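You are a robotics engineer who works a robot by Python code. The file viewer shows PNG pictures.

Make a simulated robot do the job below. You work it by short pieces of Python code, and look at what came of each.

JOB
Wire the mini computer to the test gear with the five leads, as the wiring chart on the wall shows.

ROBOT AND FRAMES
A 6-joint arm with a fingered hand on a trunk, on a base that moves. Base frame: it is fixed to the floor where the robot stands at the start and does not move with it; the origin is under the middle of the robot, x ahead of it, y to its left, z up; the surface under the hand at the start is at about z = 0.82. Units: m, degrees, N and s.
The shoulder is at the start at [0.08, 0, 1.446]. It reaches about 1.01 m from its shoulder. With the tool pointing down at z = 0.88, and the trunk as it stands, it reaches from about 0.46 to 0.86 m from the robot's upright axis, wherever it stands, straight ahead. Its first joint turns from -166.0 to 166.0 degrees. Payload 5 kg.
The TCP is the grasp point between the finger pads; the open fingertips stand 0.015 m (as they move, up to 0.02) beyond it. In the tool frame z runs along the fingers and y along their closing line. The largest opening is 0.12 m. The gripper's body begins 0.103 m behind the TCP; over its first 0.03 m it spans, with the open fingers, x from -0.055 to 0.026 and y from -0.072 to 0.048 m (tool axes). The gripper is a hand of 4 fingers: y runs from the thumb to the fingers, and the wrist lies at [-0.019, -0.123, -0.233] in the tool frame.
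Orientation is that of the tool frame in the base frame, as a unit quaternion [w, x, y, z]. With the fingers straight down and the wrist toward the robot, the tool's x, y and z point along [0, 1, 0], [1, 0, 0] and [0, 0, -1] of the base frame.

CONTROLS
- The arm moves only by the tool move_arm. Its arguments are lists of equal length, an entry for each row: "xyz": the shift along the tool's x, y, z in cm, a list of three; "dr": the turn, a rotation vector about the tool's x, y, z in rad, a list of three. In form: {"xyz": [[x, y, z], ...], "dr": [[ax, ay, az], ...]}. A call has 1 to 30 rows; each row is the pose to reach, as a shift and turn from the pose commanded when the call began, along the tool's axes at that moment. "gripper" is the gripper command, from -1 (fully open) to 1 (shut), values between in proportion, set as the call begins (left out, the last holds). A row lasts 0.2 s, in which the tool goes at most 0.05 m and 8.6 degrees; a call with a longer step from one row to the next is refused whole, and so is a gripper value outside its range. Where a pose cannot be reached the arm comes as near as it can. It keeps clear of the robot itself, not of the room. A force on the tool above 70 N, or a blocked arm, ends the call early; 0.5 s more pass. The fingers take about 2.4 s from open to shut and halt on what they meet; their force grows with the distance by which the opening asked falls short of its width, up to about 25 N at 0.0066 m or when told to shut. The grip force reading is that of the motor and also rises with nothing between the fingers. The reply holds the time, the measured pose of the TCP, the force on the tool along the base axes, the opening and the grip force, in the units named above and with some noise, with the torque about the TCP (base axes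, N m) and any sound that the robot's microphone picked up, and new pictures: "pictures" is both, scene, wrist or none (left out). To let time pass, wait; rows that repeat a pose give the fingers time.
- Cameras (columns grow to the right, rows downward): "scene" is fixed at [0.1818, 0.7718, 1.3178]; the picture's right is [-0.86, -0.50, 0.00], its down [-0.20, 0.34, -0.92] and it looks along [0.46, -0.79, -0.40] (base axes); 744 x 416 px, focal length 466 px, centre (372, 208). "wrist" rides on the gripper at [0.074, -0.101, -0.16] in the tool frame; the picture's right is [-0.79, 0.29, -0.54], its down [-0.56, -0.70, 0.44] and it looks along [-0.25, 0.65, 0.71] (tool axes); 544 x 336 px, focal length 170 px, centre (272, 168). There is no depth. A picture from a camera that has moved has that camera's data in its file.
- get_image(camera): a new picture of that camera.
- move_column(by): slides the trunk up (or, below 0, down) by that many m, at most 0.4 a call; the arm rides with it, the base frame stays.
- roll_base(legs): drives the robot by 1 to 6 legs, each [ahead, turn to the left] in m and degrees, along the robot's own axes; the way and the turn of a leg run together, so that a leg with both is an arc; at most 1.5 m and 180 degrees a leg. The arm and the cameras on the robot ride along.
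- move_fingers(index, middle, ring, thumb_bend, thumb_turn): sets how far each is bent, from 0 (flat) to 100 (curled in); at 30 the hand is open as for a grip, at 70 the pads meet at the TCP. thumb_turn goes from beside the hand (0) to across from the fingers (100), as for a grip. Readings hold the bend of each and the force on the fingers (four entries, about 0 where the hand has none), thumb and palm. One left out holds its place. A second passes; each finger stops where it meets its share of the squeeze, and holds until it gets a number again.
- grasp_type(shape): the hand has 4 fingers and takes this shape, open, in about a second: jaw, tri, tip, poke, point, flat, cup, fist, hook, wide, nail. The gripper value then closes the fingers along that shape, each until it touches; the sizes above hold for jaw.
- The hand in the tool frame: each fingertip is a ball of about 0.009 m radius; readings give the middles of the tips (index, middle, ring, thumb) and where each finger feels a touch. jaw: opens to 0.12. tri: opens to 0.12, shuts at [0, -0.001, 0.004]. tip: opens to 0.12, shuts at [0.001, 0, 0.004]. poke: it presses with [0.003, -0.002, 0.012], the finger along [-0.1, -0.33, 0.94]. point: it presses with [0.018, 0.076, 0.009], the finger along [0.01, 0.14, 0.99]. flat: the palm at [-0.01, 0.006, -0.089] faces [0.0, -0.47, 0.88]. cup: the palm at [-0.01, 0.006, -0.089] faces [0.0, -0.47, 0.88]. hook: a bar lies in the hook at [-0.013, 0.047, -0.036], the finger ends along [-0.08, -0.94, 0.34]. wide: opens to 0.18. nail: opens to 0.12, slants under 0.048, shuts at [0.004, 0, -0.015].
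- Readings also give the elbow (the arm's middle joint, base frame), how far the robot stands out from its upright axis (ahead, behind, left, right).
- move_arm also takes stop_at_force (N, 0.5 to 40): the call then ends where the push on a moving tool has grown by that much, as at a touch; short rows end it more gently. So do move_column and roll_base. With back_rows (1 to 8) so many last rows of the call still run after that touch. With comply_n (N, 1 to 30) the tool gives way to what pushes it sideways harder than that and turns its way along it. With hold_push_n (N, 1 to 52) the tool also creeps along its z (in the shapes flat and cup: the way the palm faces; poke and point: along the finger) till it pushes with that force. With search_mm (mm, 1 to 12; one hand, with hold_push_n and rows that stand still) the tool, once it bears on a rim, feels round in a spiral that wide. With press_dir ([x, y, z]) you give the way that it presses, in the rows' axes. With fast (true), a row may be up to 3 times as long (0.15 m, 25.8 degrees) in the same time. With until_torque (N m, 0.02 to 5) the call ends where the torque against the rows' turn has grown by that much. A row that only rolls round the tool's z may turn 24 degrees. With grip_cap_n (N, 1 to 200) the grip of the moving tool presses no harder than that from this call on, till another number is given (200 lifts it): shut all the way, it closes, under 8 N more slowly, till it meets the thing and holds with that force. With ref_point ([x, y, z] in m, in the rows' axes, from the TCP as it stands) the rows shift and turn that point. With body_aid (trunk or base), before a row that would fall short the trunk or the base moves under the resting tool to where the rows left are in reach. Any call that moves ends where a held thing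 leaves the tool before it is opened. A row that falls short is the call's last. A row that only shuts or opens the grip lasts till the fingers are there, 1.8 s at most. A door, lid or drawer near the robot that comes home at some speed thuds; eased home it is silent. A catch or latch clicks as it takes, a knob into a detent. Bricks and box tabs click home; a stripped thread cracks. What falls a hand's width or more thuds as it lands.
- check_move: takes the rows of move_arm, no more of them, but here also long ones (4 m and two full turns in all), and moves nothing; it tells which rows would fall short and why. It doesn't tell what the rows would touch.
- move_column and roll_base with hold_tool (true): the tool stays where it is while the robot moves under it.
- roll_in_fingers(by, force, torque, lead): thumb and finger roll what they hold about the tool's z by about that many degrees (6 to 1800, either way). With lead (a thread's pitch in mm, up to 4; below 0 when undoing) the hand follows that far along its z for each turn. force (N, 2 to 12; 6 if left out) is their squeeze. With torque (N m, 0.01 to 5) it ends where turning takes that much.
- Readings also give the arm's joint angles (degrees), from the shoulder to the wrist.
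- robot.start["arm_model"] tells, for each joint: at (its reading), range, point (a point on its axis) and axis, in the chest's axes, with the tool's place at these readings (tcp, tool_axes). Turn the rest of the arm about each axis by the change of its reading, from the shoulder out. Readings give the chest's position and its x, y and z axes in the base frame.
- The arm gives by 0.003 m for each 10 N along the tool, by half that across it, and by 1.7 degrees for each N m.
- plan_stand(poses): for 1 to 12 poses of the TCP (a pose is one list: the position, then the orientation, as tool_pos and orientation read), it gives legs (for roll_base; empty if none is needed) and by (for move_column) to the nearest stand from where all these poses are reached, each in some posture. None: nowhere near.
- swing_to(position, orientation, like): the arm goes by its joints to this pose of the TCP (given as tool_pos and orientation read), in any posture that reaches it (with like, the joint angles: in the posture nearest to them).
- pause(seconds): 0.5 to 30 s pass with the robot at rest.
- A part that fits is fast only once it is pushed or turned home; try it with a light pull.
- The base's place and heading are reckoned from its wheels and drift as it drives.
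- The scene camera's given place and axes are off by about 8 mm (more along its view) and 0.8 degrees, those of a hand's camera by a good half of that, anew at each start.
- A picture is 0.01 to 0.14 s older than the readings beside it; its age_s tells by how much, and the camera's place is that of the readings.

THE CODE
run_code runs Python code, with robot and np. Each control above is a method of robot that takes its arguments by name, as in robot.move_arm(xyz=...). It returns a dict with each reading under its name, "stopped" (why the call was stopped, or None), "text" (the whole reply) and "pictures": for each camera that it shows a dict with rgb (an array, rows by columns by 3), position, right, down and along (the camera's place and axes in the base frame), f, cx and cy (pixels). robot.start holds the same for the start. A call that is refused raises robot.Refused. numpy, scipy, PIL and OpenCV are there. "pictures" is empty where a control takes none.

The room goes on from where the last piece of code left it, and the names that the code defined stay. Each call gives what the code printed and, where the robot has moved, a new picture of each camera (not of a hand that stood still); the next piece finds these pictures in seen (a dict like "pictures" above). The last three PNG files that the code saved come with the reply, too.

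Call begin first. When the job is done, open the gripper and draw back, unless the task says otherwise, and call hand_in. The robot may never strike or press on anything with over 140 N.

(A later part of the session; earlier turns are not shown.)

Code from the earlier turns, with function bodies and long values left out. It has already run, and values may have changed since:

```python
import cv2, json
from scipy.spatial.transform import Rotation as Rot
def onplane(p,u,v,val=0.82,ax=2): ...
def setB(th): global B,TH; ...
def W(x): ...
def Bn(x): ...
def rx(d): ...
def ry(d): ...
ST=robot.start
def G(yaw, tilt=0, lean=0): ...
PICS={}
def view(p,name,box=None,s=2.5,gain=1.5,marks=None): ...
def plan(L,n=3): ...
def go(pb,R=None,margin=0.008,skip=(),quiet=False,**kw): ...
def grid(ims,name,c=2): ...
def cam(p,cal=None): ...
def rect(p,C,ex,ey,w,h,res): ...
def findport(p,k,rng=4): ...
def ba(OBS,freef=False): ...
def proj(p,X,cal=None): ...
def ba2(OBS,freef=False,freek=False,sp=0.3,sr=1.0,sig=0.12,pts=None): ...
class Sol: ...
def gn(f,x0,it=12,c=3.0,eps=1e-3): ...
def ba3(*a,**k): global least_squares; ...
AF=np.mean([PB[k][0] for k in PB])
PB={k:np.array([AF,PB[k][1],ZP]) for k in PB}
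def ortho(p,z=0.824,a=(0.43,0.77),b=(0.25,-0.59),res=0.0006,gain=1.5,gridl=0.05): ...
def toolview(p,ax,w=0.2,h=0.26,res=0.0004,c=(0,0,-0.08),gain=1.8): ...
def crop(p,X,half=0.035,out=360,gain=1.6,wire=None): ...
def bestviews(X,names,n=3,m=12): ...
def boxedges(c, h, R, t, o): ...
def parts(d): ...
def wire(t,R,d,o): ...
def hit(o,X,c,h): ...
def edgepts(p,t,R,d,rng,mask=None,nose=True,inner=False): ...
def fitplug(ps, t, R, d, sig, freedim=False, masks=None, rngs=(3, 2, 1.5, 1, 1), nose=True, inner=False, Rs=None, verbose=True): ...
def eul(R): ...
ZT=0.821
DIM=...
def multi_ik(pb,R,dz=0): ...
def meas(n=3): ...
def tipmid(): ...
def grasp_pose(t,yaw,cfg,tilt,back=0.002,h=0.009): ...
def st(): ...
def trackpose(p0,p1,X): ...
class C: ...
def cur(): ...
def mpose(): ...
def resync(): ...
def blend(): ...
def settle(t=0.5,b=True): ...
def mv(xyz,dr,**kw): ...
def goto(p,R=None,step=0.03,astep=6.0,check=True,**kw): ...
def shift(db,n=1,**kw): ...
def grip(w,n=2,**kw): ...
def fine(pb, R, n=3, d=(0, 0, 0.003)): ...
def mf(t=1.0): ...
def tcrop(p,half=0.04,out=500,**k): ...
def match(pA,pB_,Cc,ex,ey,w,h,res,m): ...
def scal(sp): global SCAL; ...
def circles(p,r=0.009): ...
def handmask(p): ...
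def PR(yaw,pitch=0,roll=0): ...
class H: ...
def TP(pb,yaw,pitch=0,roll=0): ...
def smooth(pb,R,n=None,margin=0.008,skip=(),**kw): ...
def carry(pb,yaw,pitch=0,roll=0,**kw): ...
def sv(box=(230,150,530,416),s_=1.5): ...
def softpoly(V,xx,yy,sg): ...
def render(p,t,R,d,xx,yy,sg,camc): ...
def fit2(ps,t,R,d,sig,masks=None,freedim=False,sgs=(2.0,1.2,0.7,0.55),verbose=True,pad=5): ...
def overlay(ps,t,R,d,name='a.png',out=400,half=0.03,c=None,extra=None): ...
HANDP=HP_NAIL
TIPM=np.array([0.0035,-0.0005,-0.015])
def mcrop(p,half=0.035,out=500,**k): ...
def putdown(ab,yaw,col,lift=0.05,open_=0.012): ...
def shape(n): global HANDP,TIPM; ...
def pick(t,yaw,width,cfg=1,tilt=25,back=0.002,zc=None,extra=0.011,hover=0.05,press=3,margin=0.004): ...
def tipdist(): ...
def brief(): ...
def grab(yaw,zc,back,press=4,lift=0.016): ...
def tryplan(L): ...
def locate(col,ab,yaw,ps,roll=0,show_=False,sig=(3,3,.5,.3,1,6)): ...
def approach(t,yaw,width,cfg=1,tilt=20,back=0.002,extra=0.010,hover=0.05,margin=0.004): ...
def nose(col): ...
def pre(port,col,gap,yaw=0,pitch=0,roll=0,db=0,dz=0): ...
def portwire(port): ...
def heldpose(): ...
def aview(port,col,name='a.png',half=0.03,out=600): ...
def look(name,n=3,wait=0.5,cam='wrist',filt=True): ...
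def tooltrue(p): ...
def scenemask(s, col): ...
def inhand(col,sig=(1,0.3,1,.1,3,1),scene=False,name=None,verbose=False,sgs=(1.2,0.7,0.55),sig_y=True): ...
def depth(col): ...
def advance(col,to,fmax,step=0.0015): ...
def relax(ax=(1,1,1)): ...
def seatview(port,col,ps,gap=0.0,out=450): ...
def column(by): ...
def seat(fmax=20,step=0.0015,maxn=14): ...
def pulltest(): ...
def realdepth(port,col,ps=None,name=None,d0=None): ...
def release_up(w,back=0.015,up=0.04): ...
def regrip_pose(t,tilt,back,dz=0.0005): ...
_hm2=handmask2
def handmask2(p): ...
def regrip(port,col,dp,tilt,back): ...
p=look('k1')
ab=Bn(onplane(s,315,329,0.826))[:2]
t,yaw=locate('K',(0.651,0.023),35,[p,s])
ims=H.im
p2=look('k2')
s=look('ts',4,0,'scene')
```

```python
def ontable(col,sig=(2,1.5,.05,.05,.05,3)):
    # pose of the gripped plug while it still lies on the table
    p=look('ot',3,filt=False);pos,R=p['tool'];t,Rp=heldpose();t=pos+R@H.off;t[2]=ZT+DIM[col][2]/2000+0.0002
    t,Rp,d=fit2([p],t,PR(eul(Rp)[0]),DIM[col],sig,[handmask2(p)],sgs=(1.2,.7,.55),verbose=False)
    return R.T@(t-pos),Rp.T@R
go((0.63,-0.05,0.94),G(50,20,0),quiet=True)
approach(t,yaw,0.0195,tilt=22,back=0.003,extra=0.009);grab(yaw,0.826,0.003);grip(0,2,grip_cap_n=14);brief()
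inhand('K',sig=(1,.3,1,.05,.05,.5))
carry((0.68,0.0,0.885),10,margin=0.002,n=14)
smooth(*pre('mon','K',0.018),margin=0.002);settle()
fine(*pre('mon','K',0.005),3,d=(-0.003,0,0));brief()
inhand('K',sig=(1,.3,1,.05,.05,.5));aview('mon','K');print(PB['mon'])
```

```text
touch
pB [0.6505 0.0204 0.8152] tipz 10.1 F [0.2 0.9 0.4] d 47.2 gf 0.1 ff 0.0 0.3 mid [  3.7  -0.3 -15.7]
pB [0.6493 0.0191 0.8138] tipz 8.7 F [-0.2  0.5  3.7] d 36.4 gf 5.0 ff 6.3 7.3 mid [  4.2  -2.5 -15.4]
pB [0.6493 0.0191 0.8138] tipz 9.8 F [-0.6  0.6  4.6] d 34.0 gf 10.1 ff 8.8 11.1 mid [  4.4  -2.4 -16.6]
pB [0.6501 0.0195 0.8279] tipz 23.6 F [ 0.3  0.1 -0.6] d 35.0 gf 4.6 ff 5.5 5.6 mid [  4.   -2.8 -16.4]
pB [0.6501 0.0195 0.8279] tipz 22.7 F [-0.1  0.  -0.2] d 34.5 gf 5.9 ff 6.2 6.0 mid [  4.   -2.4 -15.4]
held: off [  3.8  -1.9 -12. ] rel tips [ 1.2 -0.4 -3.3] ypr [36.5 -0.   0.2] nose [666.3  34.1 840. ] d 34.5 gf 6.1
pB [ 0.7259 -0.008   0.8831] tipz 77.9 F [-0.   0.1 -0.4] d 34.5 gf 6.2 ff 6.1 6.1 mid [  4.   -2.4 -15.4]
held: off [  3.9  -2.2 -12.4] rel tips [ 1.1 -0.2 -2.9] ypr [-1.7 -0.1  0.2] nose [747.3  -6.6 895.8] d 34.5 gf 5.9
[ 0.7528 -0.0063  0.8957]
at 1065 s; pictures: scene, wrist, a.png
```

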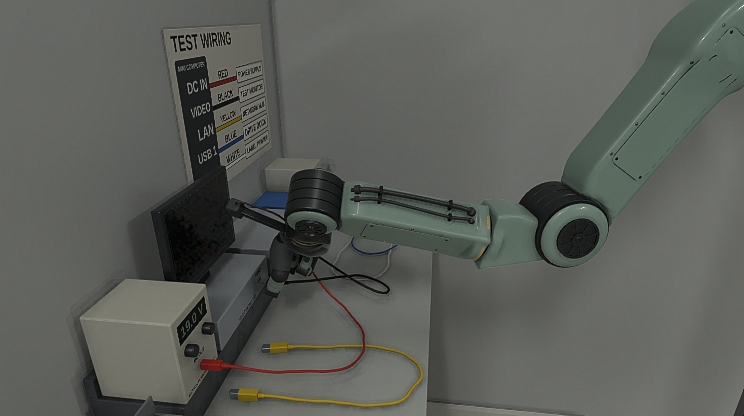

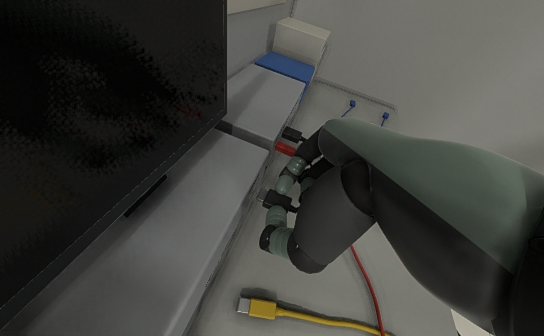

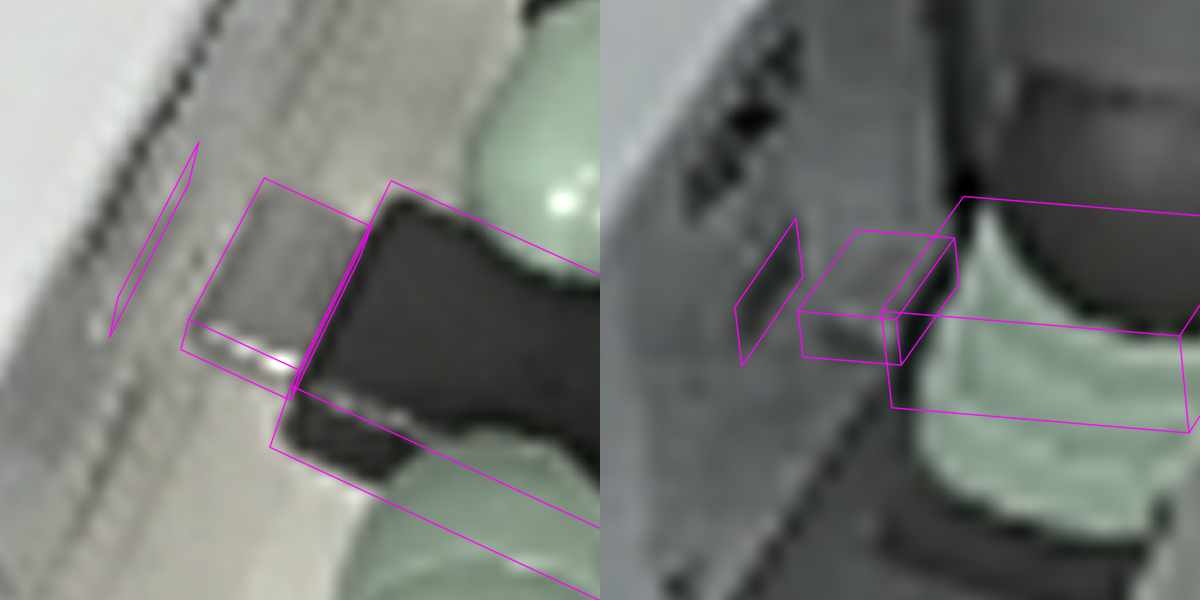

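```python
goto(W(pre('mon','K',0.002,dz=-0.0002)[0]),pre('mon','K',0.002)[1]);settle()
F=advance('K',4,5)
if depth('K')>3.5:
    grip(0,2,grip_cap_n=200);ok=seat(20);brief()
    if ok:
        pulltest();grip(0.027,3);print(mf().round(1));resync();shift((-0.004,0,0.015),3);shift((-0.02,0,0.03),3);settle()
        go((0.67,-0.03,0.95),G(35,25,5),quiet=True);p=look('q2');s=look('ts',3,0,'scene');grid(seatview('mon','K',[p,s],out=400),'a.png')
```

```text
[(-0.3, (0.0, 0.2, -0.4)), (1.2, (-0.4, -0.0, -0.4)), (2.7, (-2.9, -0.6, 0.1)), (4.2, (-4.9, 0.4, -0.0))]
[(-7.5, -0.0, 0.5), (-10.7, 0.4, 0.9), (-12.4, -0.3, 2.3), (-15.0, 0.7, 2.6), (-12.7, -1.5, 0.3), (-8.2, -0.7, 2.3), (-10.6, -0.4, 1.9), (-13.4, -0.4, 1.9), (-15.7, -0.4, 3.2), (-17.3, 0.6, 3.4), (-18.3, 0.1, 4.2), (-20.2, 0.6, 4.3)]
pB [ 0.7537 -0.0084  0.8826] tipz 76.5 F [-20.2   0.6   4.3] d 33.8 gf 24.7 ff 27.8 25.3 mid [  1.9  -1.6 -15.4]
at 1085 s; pictures: scene, wrist
```

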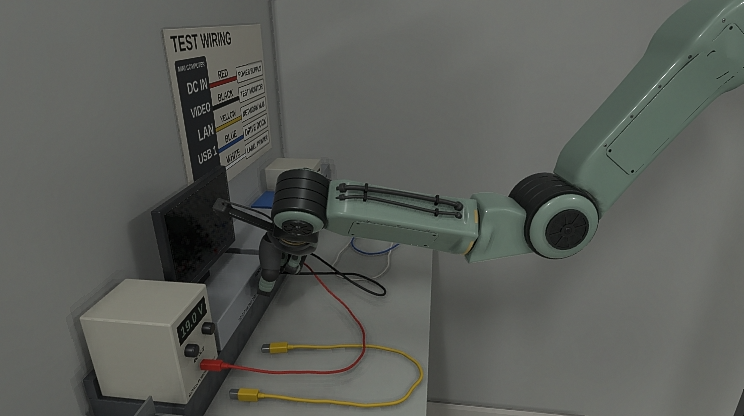

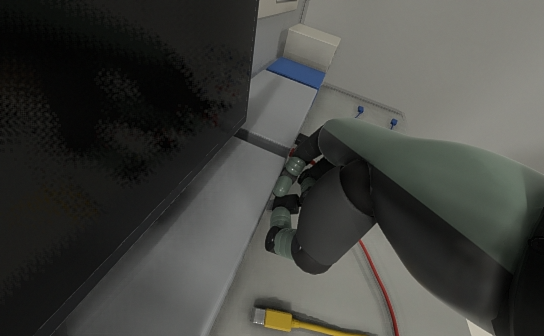

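```python
print(relax());print(relax());brief();grip(0.027,3);print(mf().round(1));resync();shift((-0.004,0,0.015),3);shift((-0.02,0,0.03),3);settle()
go((0.69,-0.06,0.95),G(10,18,0),quiet=True);p=look('q2');s=look('ts',4,0,'scene')
go((0.68,-0.13,0.96),G(50,15,0),quiet=True);p2=look('q3')
grid(seatview('mon','K',[p,p2,s],out=400)+seatview('vid','K',[p,p2,s],out=400),'a.png',3)
```

```text
[-0.5617 -0.2693 -0.23  ]
[-0.5408 -0.1375  0.05  ]
pB [ 0.7431 -0.0083  0.8848] tipz 79.2 F [-0.5 -0.1  0. ] d 33.2 gf 24.8 ff 21.4 21.2 mid [  3.1  -1.5 -15.3]
[ 0.2  0.  -0.2]
at 1099 s; pictures: scene, wrist, a.png
```

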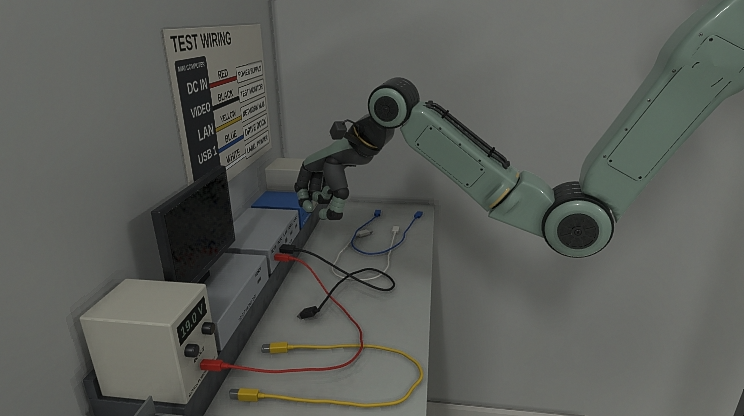

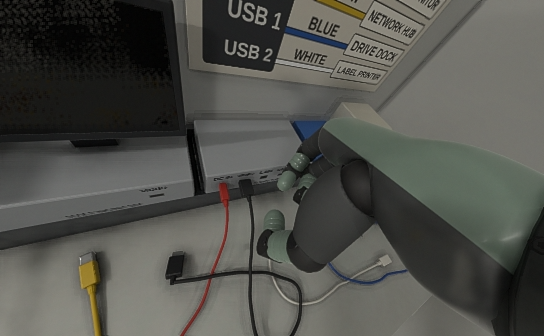

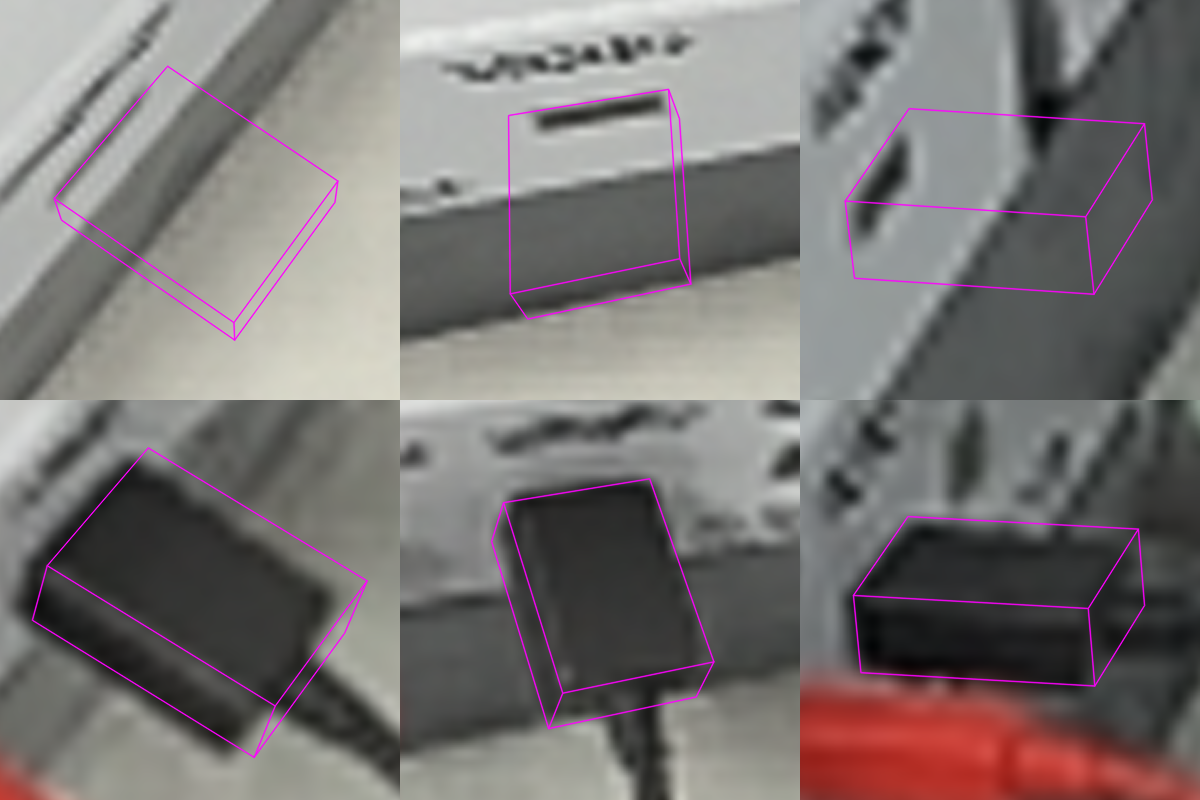

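```python
go((0.70,-0.10,0.93),G(80,0,22),quiet=True);p=look('k3');s=look('ts',4,0,'scene')
ab=Bn(onplane(s,309,313,0.826))[:2];print(ab)
X=W((*ab,0.826))
grid([crop(x,X,0.035,450,gain=2)[0] for x in(PICS['q3'],p,s)],'a.png',3)
```

```text
[ 0.6725 -0.0191]
at 1101 s; pictures: scene, wrist, a.png
```

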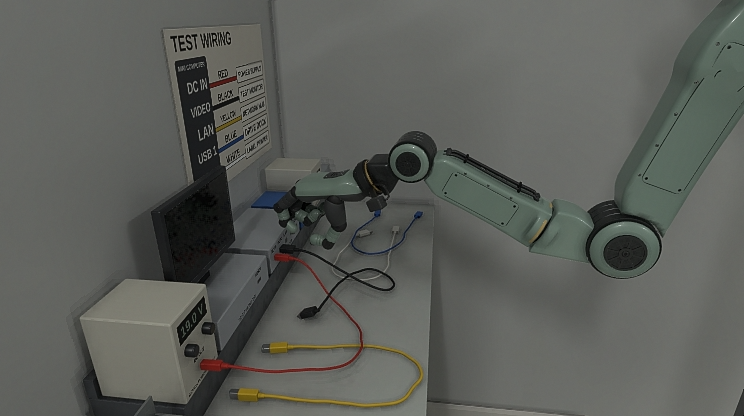

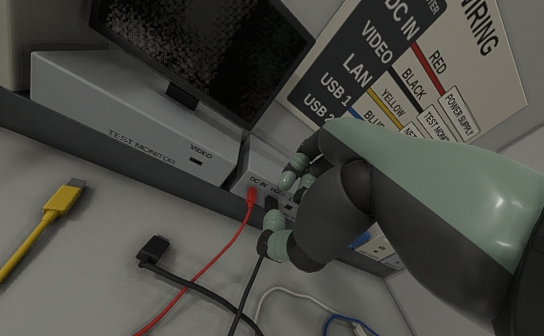

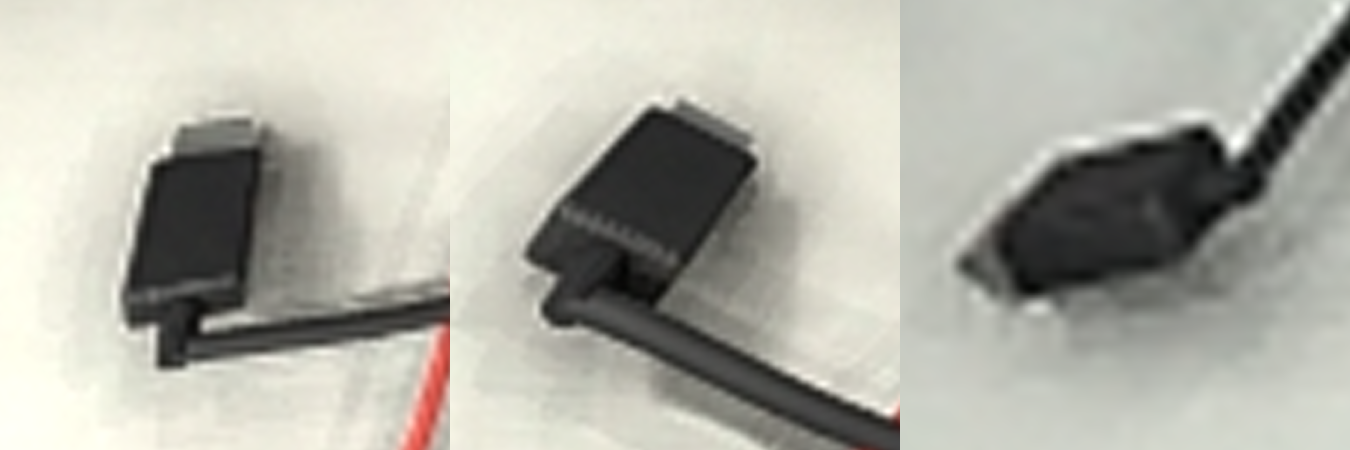

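```python
ps=[PICS['q3'],p,s]
t,Rp,d=fit2(ps,W((0.673,-0.018,0.831)),PR(0,-18),DIM['K'],(4,4,4,8,10,10),[handmask2(x) for x in ps]);print(Bn(t),eul(Rp));overlay(ps,t,Rp,d)
```

```text
fit rms 0.5 dx [ -0.6   3.4  -0.6   3.4   7.8 -11.6] sd [0.06 0.02 0.06 0.2  0.14 0.1 ]
[ 0.6723 -0.0146  0.8307] [-12.5659  25.7316  -1.3254]
at 1101 s; pictures: a.png
```

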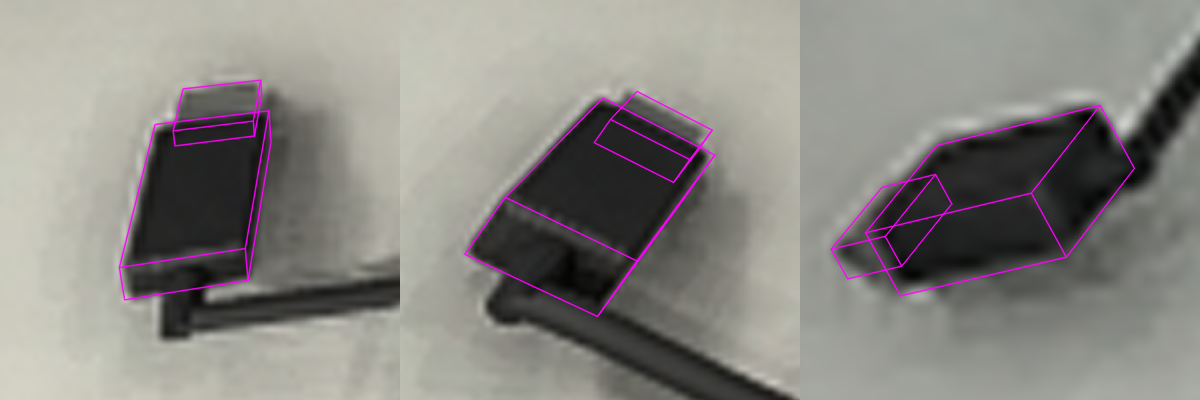

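```python
Rp=PR(-12.6,-23.5);tK=t.copy()
H.Rrel=PR(0).T@G(0,27);R=Rp@H.Rrel
pb=Bn(tK-Rp[:,0]*0.004-R@TIPM);plan([(pb,R)],3)
grip(0.028);go((0.66,-0.04,0.95),G(30,10,0),quiet=True)
go(pb+[0,0.004,0.05],R,quiet=True,margin=0.002);settle();fine(pb+[0,0.002,0.02],R,2)
goto(W(pb),R,step=0.004,stop_at_force=2.5);settle();pa=look('q');brief()
grip(0,6,grip_cap_n=5);grip(0,2,grip_cap_n=200);mf();brief()
H.off=tipmid()+H.Rrel.T@[0.004,0,0]
shift((0,0.01,0.025),4);settle();brief()
carry((0.68,0.03,0.92),25,0,-15,margin=0.002);settle();brief()
p=look('q');s=look('ts',4,0,'scene');t,Rp=heldpose()
grid([crop(pa,tK,0.035,450,gain=1.9)[0]]+[crop(x,t+Rp[:,0]*.008,0.03,450,gain=1.9,wire=wire(t,Rp,DIM['K'],cam(x)[0]))[0] for x in(p,s)],'a.png',3)
```

```text
[ 0.666 -0.014  0.817] [ -36.   34.    0.   58.  -35. -105.  112.] err 0.0 [(0.002, 'tips', 'table'), (0.004, 'index', 'table'), (0.006, 'thumb', 'table')]
pB [ 0.6652 -0.015   0.8164] tipz 10.9 F [ 0.  -0.5  0.3] d 47.1 gf 0.0 ff 0.0 0.1 mid [  3.4  -0.6 -15.3]
pB [ 0.6652 -0.015   0.8164] tipz 10.8 F [-0.   0.3  1.9] d 33.1 gf 24.5 ff 24.4 24.9 mid [  2.6  -1.4 -15.3]
pB [ 0.6653 -0.0055  0.8413] tipz 35.6 F [ 0.1  0.  -0.4] d 33.1 gf 25.0 ff 23.6 23.6 mid [  3.4  -1.5 -15.2]
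pB [0.6833 0.0243 0.9054] tipz 98.5 F [ 0.1 -0.1 -0.4] d 33.1 gf 25.5 ff 23.5 23.5 mid [  3.4  -1.5 -15.2]
at 1122 s; pictures: scene, wrist, a.png
```

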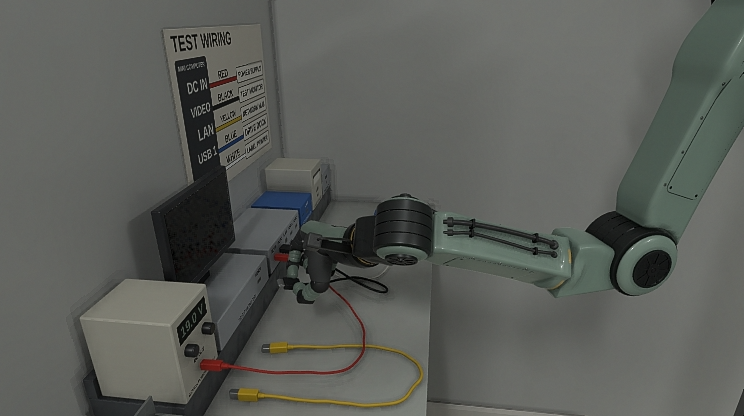

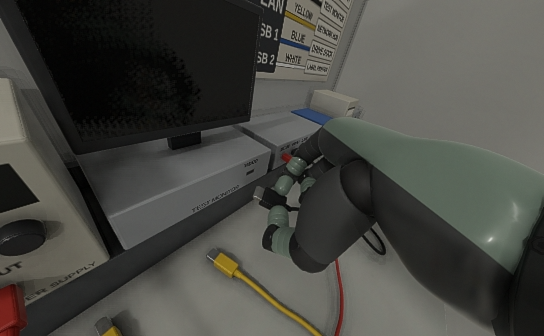

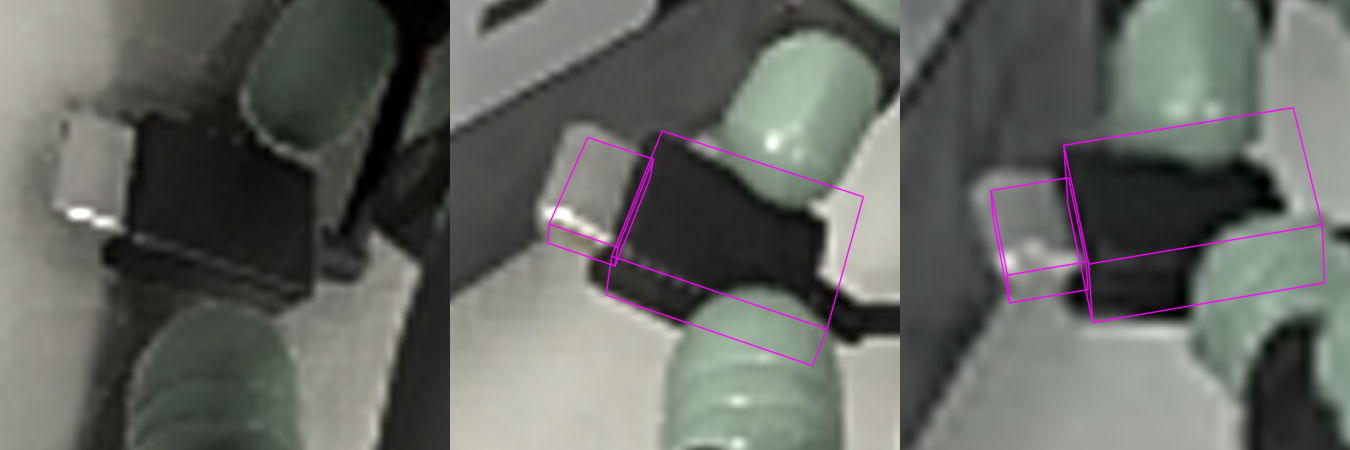

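```python
views=[(PICS['q'],),(PICS['ts'],)]
def rebase(p,pos,R):
    # express a picture of the held plug in the frame of the present tool pose
    p0,R0=p['tool'];M=R@R0.T;q=dict(p)
    q['position']=pos+M@(p['position']-p0)
    for k in('right','down','along'): q[k]=M@p[k]
    q['tool']=(pos,R);return q
def smask(s):
    m=_hm2(s);pos,R=s['tool'];f=np.array(s['st']['fingertips']);o=cam(s)[0]
    for x in np.r_[HANDP['thumb'],HANDP['curled']]:
        c=pos+R@(x[:3]+([0,f[3][1]+0.018,0] if x[1]<-0.015 else 0));u=proj(s,c);cv2.circle(m,(int(round(u[0])),int(round(u[1]))),int(s['f']*x[3]/np.linalg.norm(c-o)+2),1,-1)
    return m
old=[PICS['q'],PICS['ts']]
carry((0.68,0.03,0.92),40,0,22,margin=0.002);settle();brief()
p=look('q');s=look('ts',4,0,'scene');t,Rp=heldpose()
ps=[p,s,rebase(old[1],*p['tool'])]
t=t+Rp[:,0]*0.003
t,Rp,d=fit2(ps,t,Rp@ry(-12),DIM['K'],(3,.5,2,2,10,3),[handmask2(p),smask(s),smask(old[1])],sgs=(1.5,1,.7,.55))
print(eul(PR(40,0,22).T@Rp@B@B.T) if 0 else Rot.from_matrix(PR(40,0,22).T@Rp).as_euler('ZYX',degrees=True),Rp.T@(t-C.p-C.R@tipmid())*1000)
grid([crop(x,t+Rp[:,0]*.008,0.03,450,gain=1.9,wire=wire(t,Rp,d,cam(x)[0]))[0] for x in ps],'a.png',3)
```

```text
pB [0.6771 0.0339 0.9055] tipz 99.1 F [0.6 0.2 0.1] d 33.6 gf 24.7 ff 22.8 22.6 mid [  3.7  -2.  -14.9]
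fit rms 0.54 dx [ 0.4  0.4 -3.   3.3 -8.9  4.6] sd [0.03 0.05 0.06 0.29 0.2  0.16]
[  4.3    -21.0546   1.7379] [ 5.2101 -0.9476 -5.2184]
at 1126 s; pictures: scene, wrist, a.png
```

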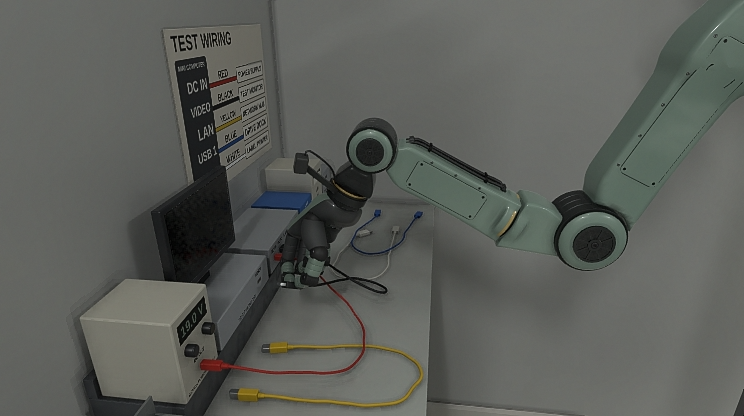

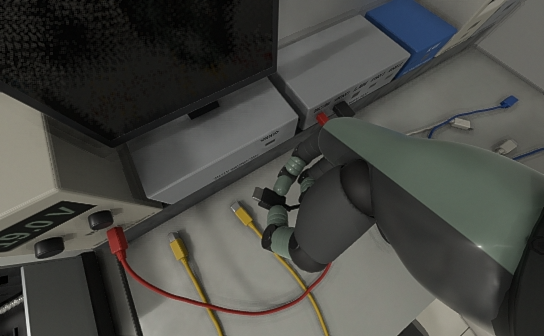

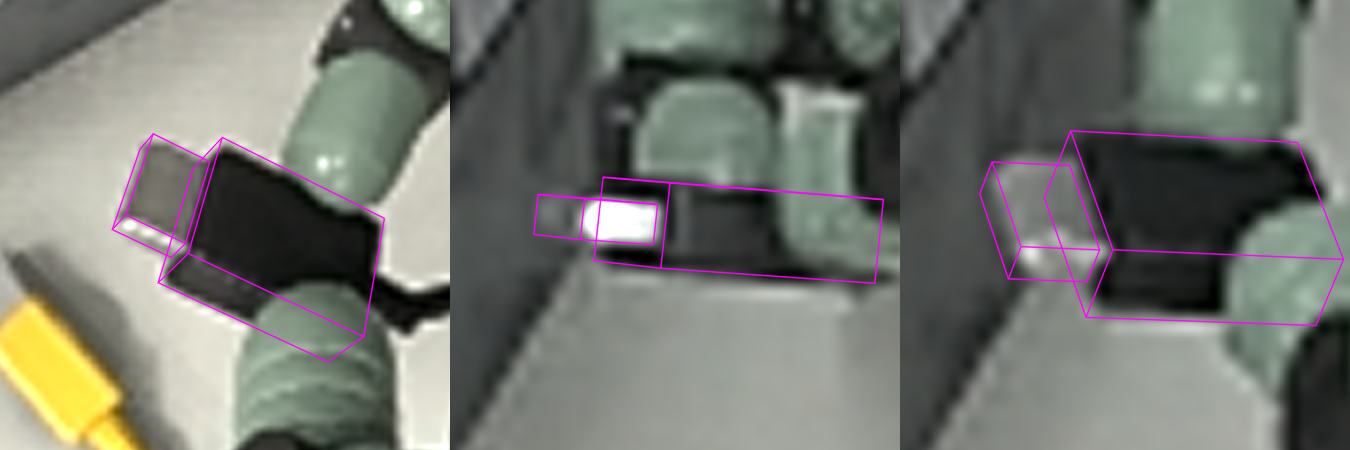

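```python
pos,R=p['tool'];H.off=R.T@(t-pos);H.Rrel=Rp.T@R
carry((0.665,0.02,0.87),30,0,0,margin=0.002)
putdown((0.66,0.02),30,'K',lift=0.05,open_=0.008)
go((0.64,-0.05,0.94),G(60,15,5),quiet=True);p=look('k1');s=look('ts',3,0,'scene')
t,Rp,d=fit2([p,s],W((0.66,0.02,0.826)),PR(30),DIM['K'],(4,4,2,3,8,8),[handmask2(p),None]);print(Bn(t),eul(Rp));overlay([p,s],t,Rp,d)
```

```text
touch [0.6604 0.0205 0.8263]
fit rms 0.42 dx [-1.  -1.9 -0.   1.7  0.1  4.7] sd [0.05 0.06 0.08 0.59 0.4  0.26]
[0.6601 0.0178 0.826 ] [34.6672  0.0368  1.7193]
at 1140 s; pictures: scene, wrist, a.png
```

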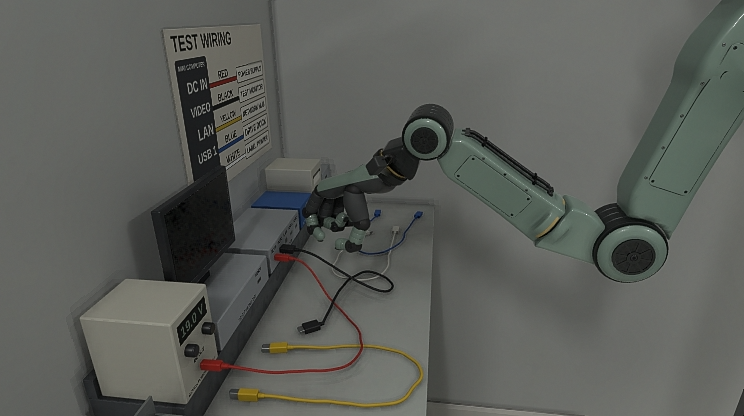

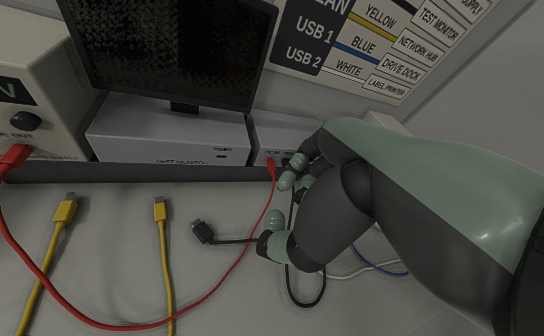

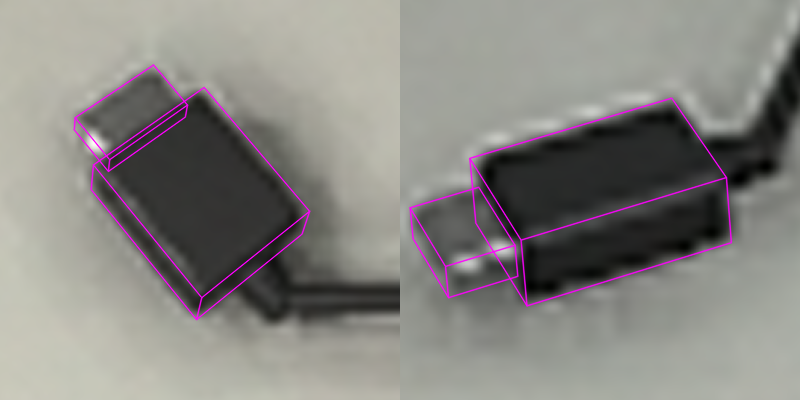

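```python
def sidefit(col,at,yaw=40,roll=22,extra=None,sig=(2,.5,2,2,6,3),name='b.png'):
    carry(at,yaw,0,roll,margin=0.002);settle()
    p=look('q');s=look('ts',4,0,'scene');t,Rp=heldpose();R0=Rp;ps=[p,s]
    t=t+C.R[:,1]*(tipmid()[1]-H.off[1])*0.6
    t,Rp,d=fit2(ps,t,Rp,DIM[col],sig,[handmask2(p),smask(s)],sgs=(1.5,1,.7,.55),verbose=False)
    pos,R=p['tool'];H.off=R.T@(t-pos);H.Rrel=Rp.T@R;H.ref=p
    print('side: d ypr',Rot.from_matrix(R0.T@Rp).as_euler('ZYX',degrees=True).round(1),'rel tips',(Rp.T@(t-pos-R@tipmid())*1000).round(1),'d',tipdist(),'gf',ST['finger_force'])
    H.im=[crop(x,t+Rp[:,0]*.008,0.028,400,gain=1.9,wire=wire(t,Rp,d,cam(x)[0]))[0] for x in ps]
    if name: grid(H.im,name,2)
yaw=34.7
approach(t,yaw,0.0195,tilt=21,back=0.005,extra=0.009);grab(yaw,0.826,0.005,press=5);grip(0,2,grip_cap_n=200);brief()
sidefit('K',(0.68,0.02,0.91))
smooth(*pre('mon','K',0.018),margin=0.002);settle()
fine(*pre('mon','K',0.003),3,d=(-0.003,0,0));brief()
aview('mon','K')
```

```text
touch
pB [0.659  0.0162 0.8155] tipz 10.8 F [ 0.3 -0.1  1.7] d 48.2 gf 0.0 ff 0.3 0.7 mid [  3.9  -0.4 -16. ]
pB [0.6556 0.0164 0.8139] tipz 9.2 F [-0.5  0.5  4.8] d 33.8 gf 4.8 ff 6.7 7.7 mid [  4.1  -2.3 -15.8]
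pB [0.6556 0.0164 0.8139] tipz 9.2 F [-0.3  0.4  4.6] d 33.8 gf 10.0 ff 9.6 10.8 mid [  4.1  -2.3 -15.8]
pB [0.6574 0.0153 0.828 ] tipz 22.9 F [0.1 0.  0. ] d 34.0 gf 4.9 ff 5.3 5.3 mid [  4.2  -2.3 -15.5]
pB [0.6574 0.0153 0.828 ] tipz 22.9 F [-0.1  0.2 -0.2] d 34.0 gf 11.2 ff 10.2 10.2 mid [  4.2  -2.3 -15.5]
side: d ypr [-0.6  3.3  7.9] rel tips [ 5.1 -0.9 -3.8] d 34.0 gf 11.3
pB [ 0.725  -0.0096  0.8842] tipz 78.6 F [-0.1  0.   0.2] d 34.0 gf 10.9 ff 10.3 10.3 mid [  4.2  -2.3 -15.5]
at 1167 s; pictures: scene, wrist, b.png, a.png
```

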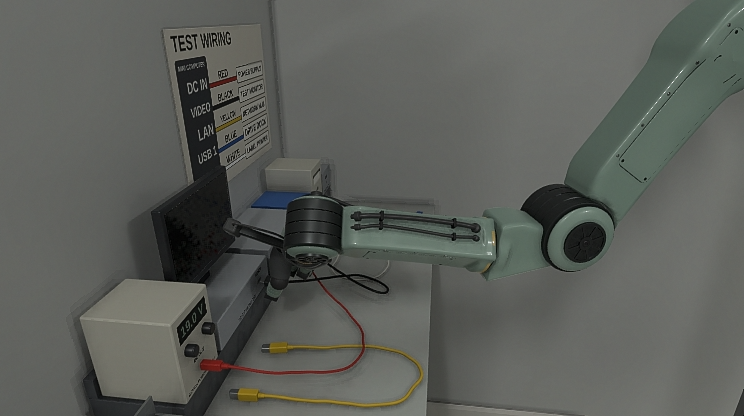

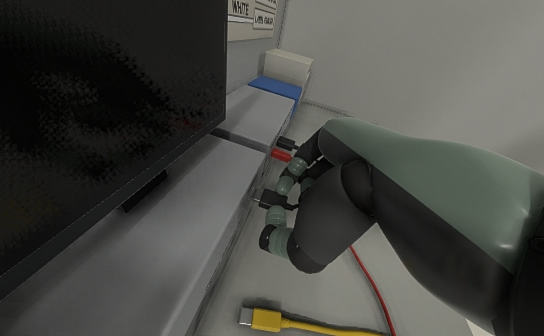

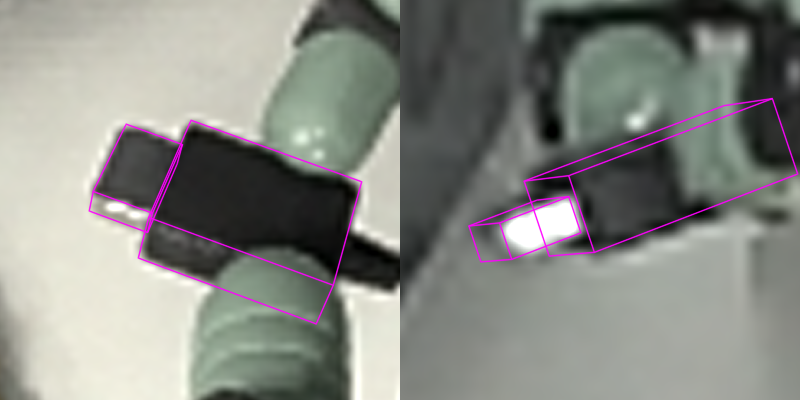

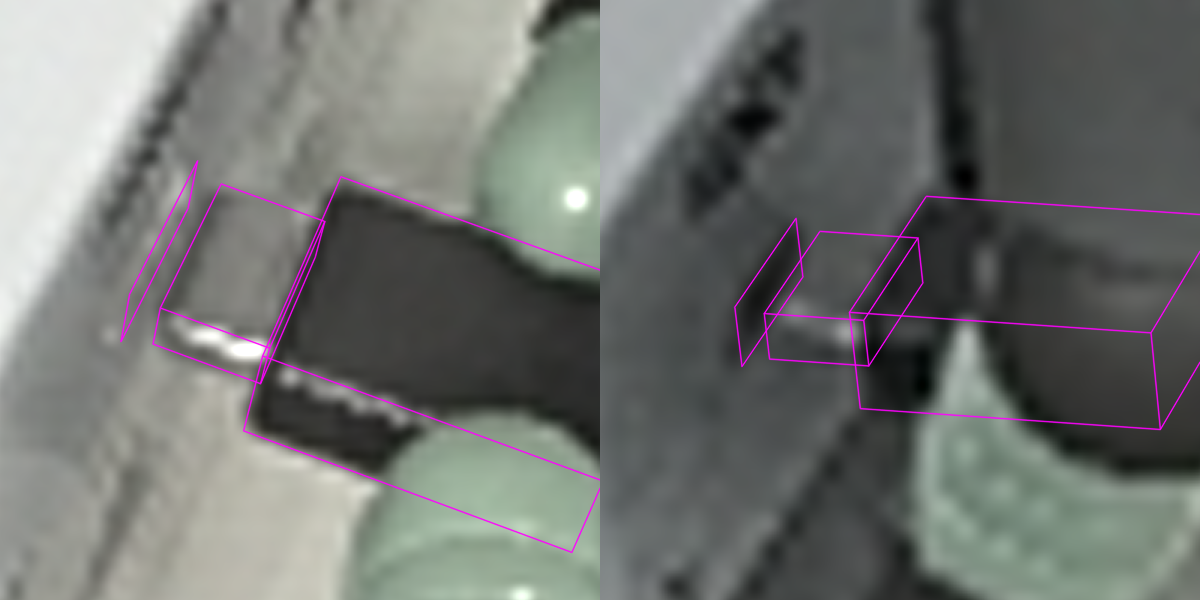

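```python
sideS=PICS['ts']
smooth(*pre('mon','K',0.02),margin=0.002)
H.Rrel=rx(7.9)@H.Rrel
carry((0.67,0.02,0.93),85,15,0,margin=0.002);settle()
p=look('q');s=look('ts2',5,0,'scene');t,Rp=heldpose();R0=Rp
ps=[s,rebase(sideS,*p['tool'])]
t2,R2,d=fit2(ps,t,Rp,DIM['K'],(.5,.5,.7,6,3,1),[_hm2(s),smask(sideS)],sgs=(1,.7,.55));print(Rot.from_matrix(R0.T@R2).as_euler('ZYX',degrees=True))
grid([crop(s,t+Rp[:,0]*.008,0.025,450,gain=2.2)[0]]+[crop(x,t+Rp[:,0]*.008,0.025,450,gain=2.2,wire=wire(t,Rp,d,cam(x)[0]))[0] for x in (s,p)],'a.png',3);brief();print(ST['fingertips'])
```

```text
fit rms 0.49 dx [ 0.   0.8  0.2  0.2 -2.9 -1.7] sd [0.12 0.2  0.08 0.55 0.29 0.52]
[-1.7034 -2.8512  0.2651]
pB [0.6725 0.0195 0.9176] tipz 111.3 F [-0.1 -0.   0.2] d 34.0 gf 11.2 ff 10.5 10.5 mid [  4.2  -2.3 -15.5]
[[0.0054, 0.0146, -0.0144], [-0.011, -0.0022, -0.0685], [-0.0329, -0.0057, -0.0773], [0.003, -0.0192, -0.0166]]
at 1176 s; pictures: scene, wrist, a.png
```

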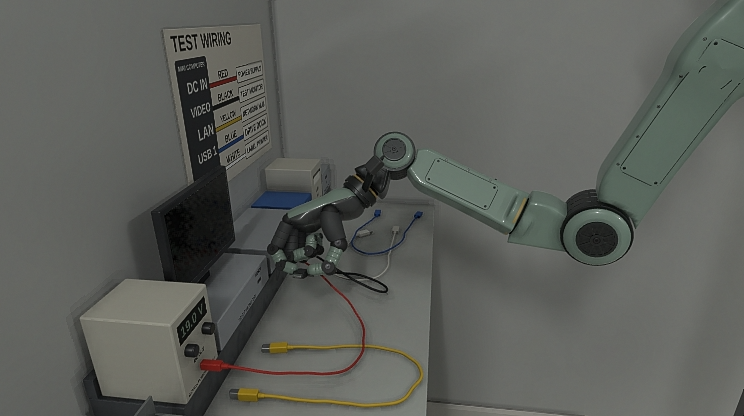

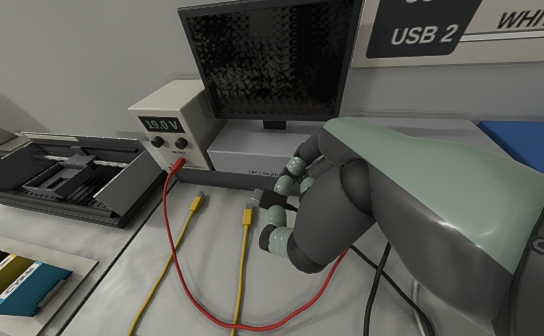

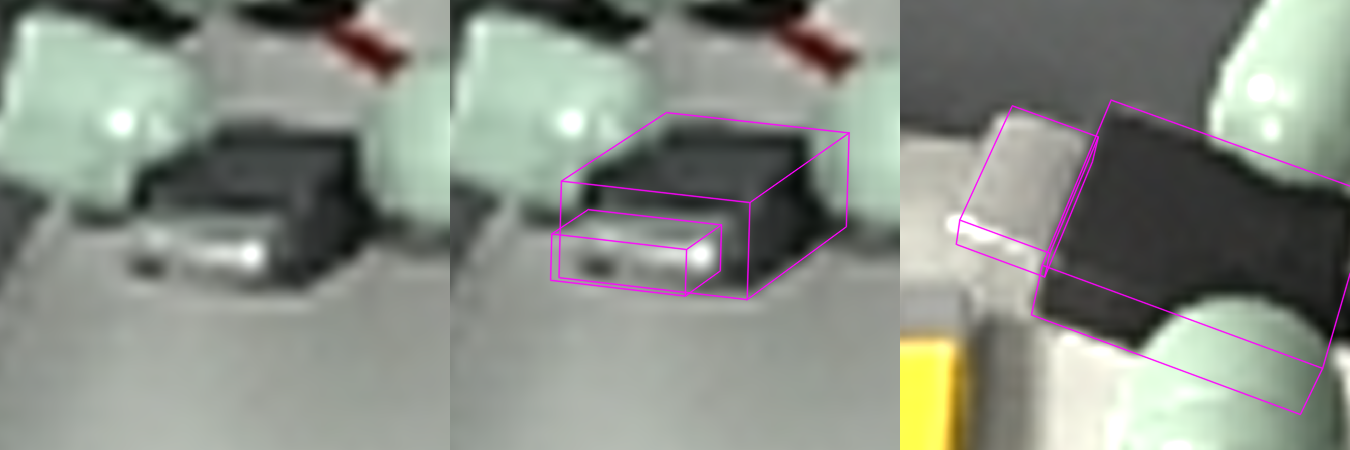

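```python
ps=[p,s,rebase(sideS,*p['tool'])]
t2,R2,d=fit2(ps,t,Rp,DIM['K'],(1,.5,1,.03,3,1.5),[handmask2(p),_hm2(s),smask(sideS)],sgs=(1,.7,.55));print(Rot.from_matrix(R0.T@R2).as_euler('ZYX',degrees=True))
pos,R=p['tool'];H.off=R.T@(t2-pos);H.Rrel=R2.T@R;print(H.off,Rot.from_matrix(H.Rrel@np.diag([1,-1,-1])).as_euler('ZYX',degrees=True))
carry((0.69,0.0,0.91),20,0,0,margin=0.002)
smooth(*pre('mon','K',0.015),margin=0.002);settle()
fine(*pre('mon','K',0.003),3,d=(-0.003,0,0));look('q',1);goto(W(pre('mon','K',0.001)[0]),pre('mon','K',0.001)[1]);brief()
ims=aview('mon','K',None,out=450)
def advance(col,to,fmax,step=0.0015):
    log=[]
    while depth(col)<to-0.3:
        r=shift((step,0,0));txt=r['text'];F=mf(0.7)
        log.append((round(float(depth(col)),1),tuple(float(x) for x in F.round(1))))
        if np.linalg.norm(F)>fmax or r['stopped'] or 'heard' in txt: break
    print(log);return F
def lview(port,col,out=450,half=0.03):
    # under load: use the measured pose, keep the commanded one
    p=look('av',3,0,filt=False);s=look('avs',3,0,'scene');pos,R=p['tool'];t,Rp=pos+R@H.off,R@H.Rrel.T
    print('hand says depth',round((Bn(t+Rp[:,0]*nose(col))[0]-AF)*1000,1))
    return [crop(x,W(PB[port]+[-0.012,0,0]),half,out,gain=2.0,wire=wire(t,Rp,DIM[col],cam(x)[0])+portwire(port))[0] for x in(p,s)]
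advance('K',5,4.5);grid(ims+lview('mon','K'),'a.png',2)
```

```text
fit rms 0.57 dx [ 0.3  0.3  0.2  0.  -3.1  1.2] sd [0.03 0.05 0.06 0.03 0.22 0.15]
[ 1.1704 -3.1236 -0.0309]
[ 0.0076 -0.0023 -0.0099] [ -0.891  -21.3295  -0.2399]
pB [ 0.7258 -0.0085  0.8837] tipz 78.5 F [ 0.3  0.2 -0.4] d 33.9 gf 11.5 ff 11.3 11.2 mid [  4.   -2.2 -15.4]
[(0.4, (-0.0, -0.1, 0.1)), (1.9, (-1.1, 0.4, 0.1)), (3.4, (-2.4, 0.5, -0.2)), (4.9, (-2.9, -0.4, -0.1))]
hand says depth 5.2
at 1195 s; pictures: scene, wrist, a.png
```

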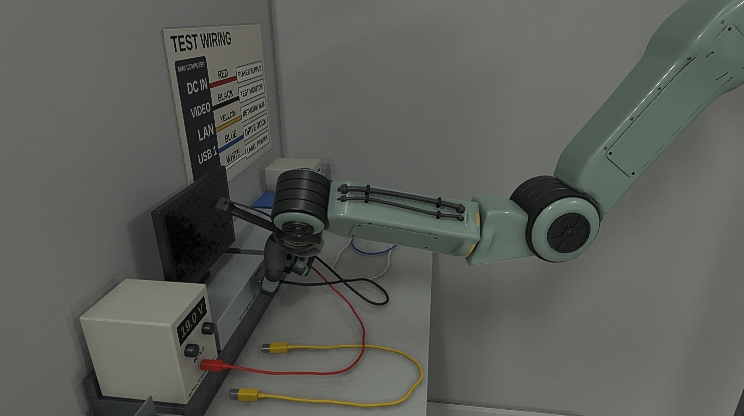

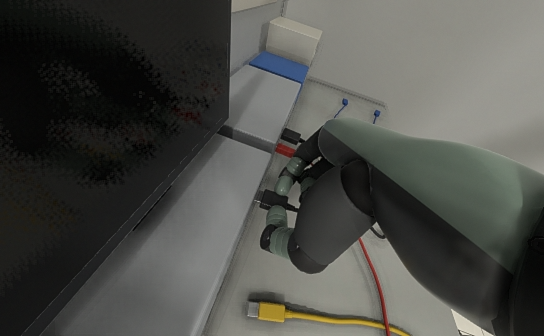

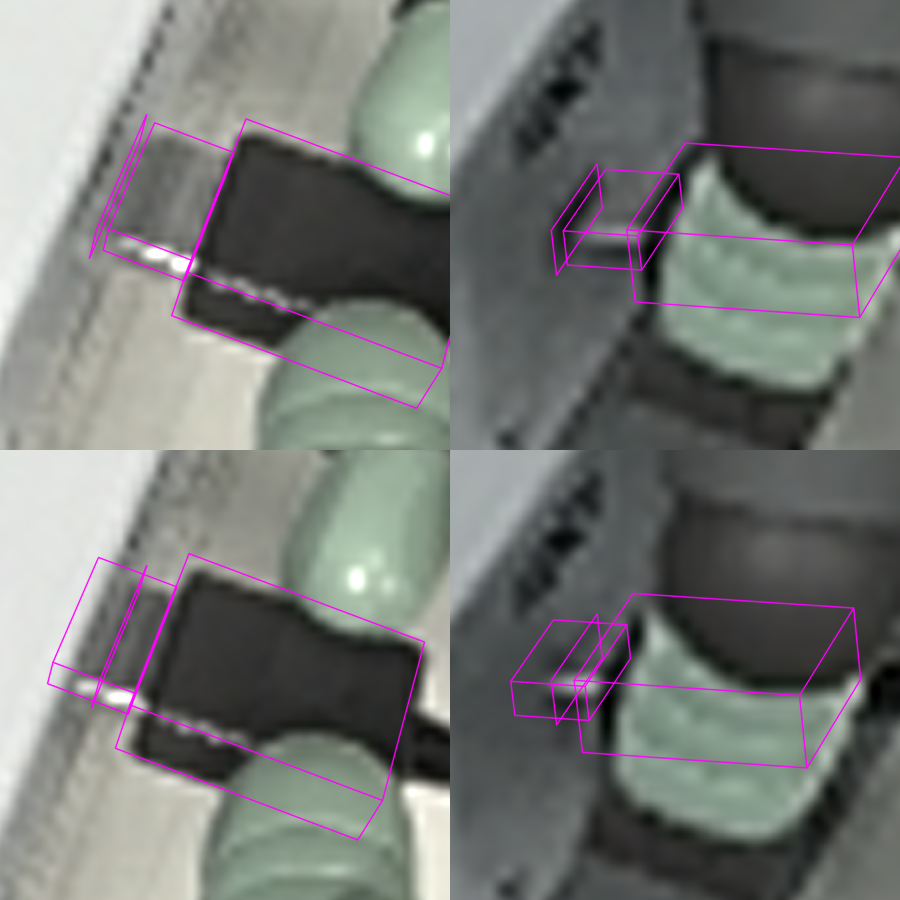

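```python
advance('K',8,8);print(relax());ims=lview('mon','K',out=350)
grip(0.026,3);settle(0.5,False);shift((-0.001,0,-0.003),2);settle(0.5,False);ims+=lview('mon','K',out=350)
grip(0,5,grip_cap_n=200);mf();brief()
ok=seat(20);brief();grid(ims,'b.png',4)
if ok:
    pulltest();grip(0.027,3);print(mf().round(1));resync();shift((-0.004,0,0.015),3);shift((-0.02,0,0.03),3);settle()
    go((0.67,-0.04,0.95),G(35,25,5),quiet=True);p=look('q2');s=look('ts',3,0,'scene');grid(seatview('mon','K',[p,s],out=400),'a.png')
```

```text
[(6.4, (-3.8, -0.0, -0.5)), (7.9, (-5.2, 1.7, -0.3))]
[-0.52    1.1159 -0.42  ]
hand says depth 3.9
hand says depth 2.8
pB [ 0.7299 -0.0064  0.8807] tipz 76.3 F [-1.4 -2.2 -0.2] d 32.3 gf 24.6 ff 21.3 18.0 mid [  4.2   1.7 -16.1]
>> heard: snap
[(-2.5, -2.8, -0.3), (-6.3, -2.1, 0.2), (-7.7, -2.1, -0.0), (-9.4, -1.1, 0.2), (-10.8, -0.4, -0.0), (-9.3, 0.1, -0.1), (-9.8, 1.8, 0.3), 'SOUND', (-12.6, 2.6, -0.1)]
pB [ 0.7419 -0.0064  0.8807] tipz 76.6 F [-12.6   2.6  -0.1] d 33.1 gf 25.2 ff 20.4 22.1 mid [  3.8   0.6 -16.6]
pull [5.7 1.2 0.2] moved [-0.2 -0.7 -0.6]
[ 0.  -0.1  0.2]
at 1236 s; pictures: scene, wrist, b.png, a.png
```

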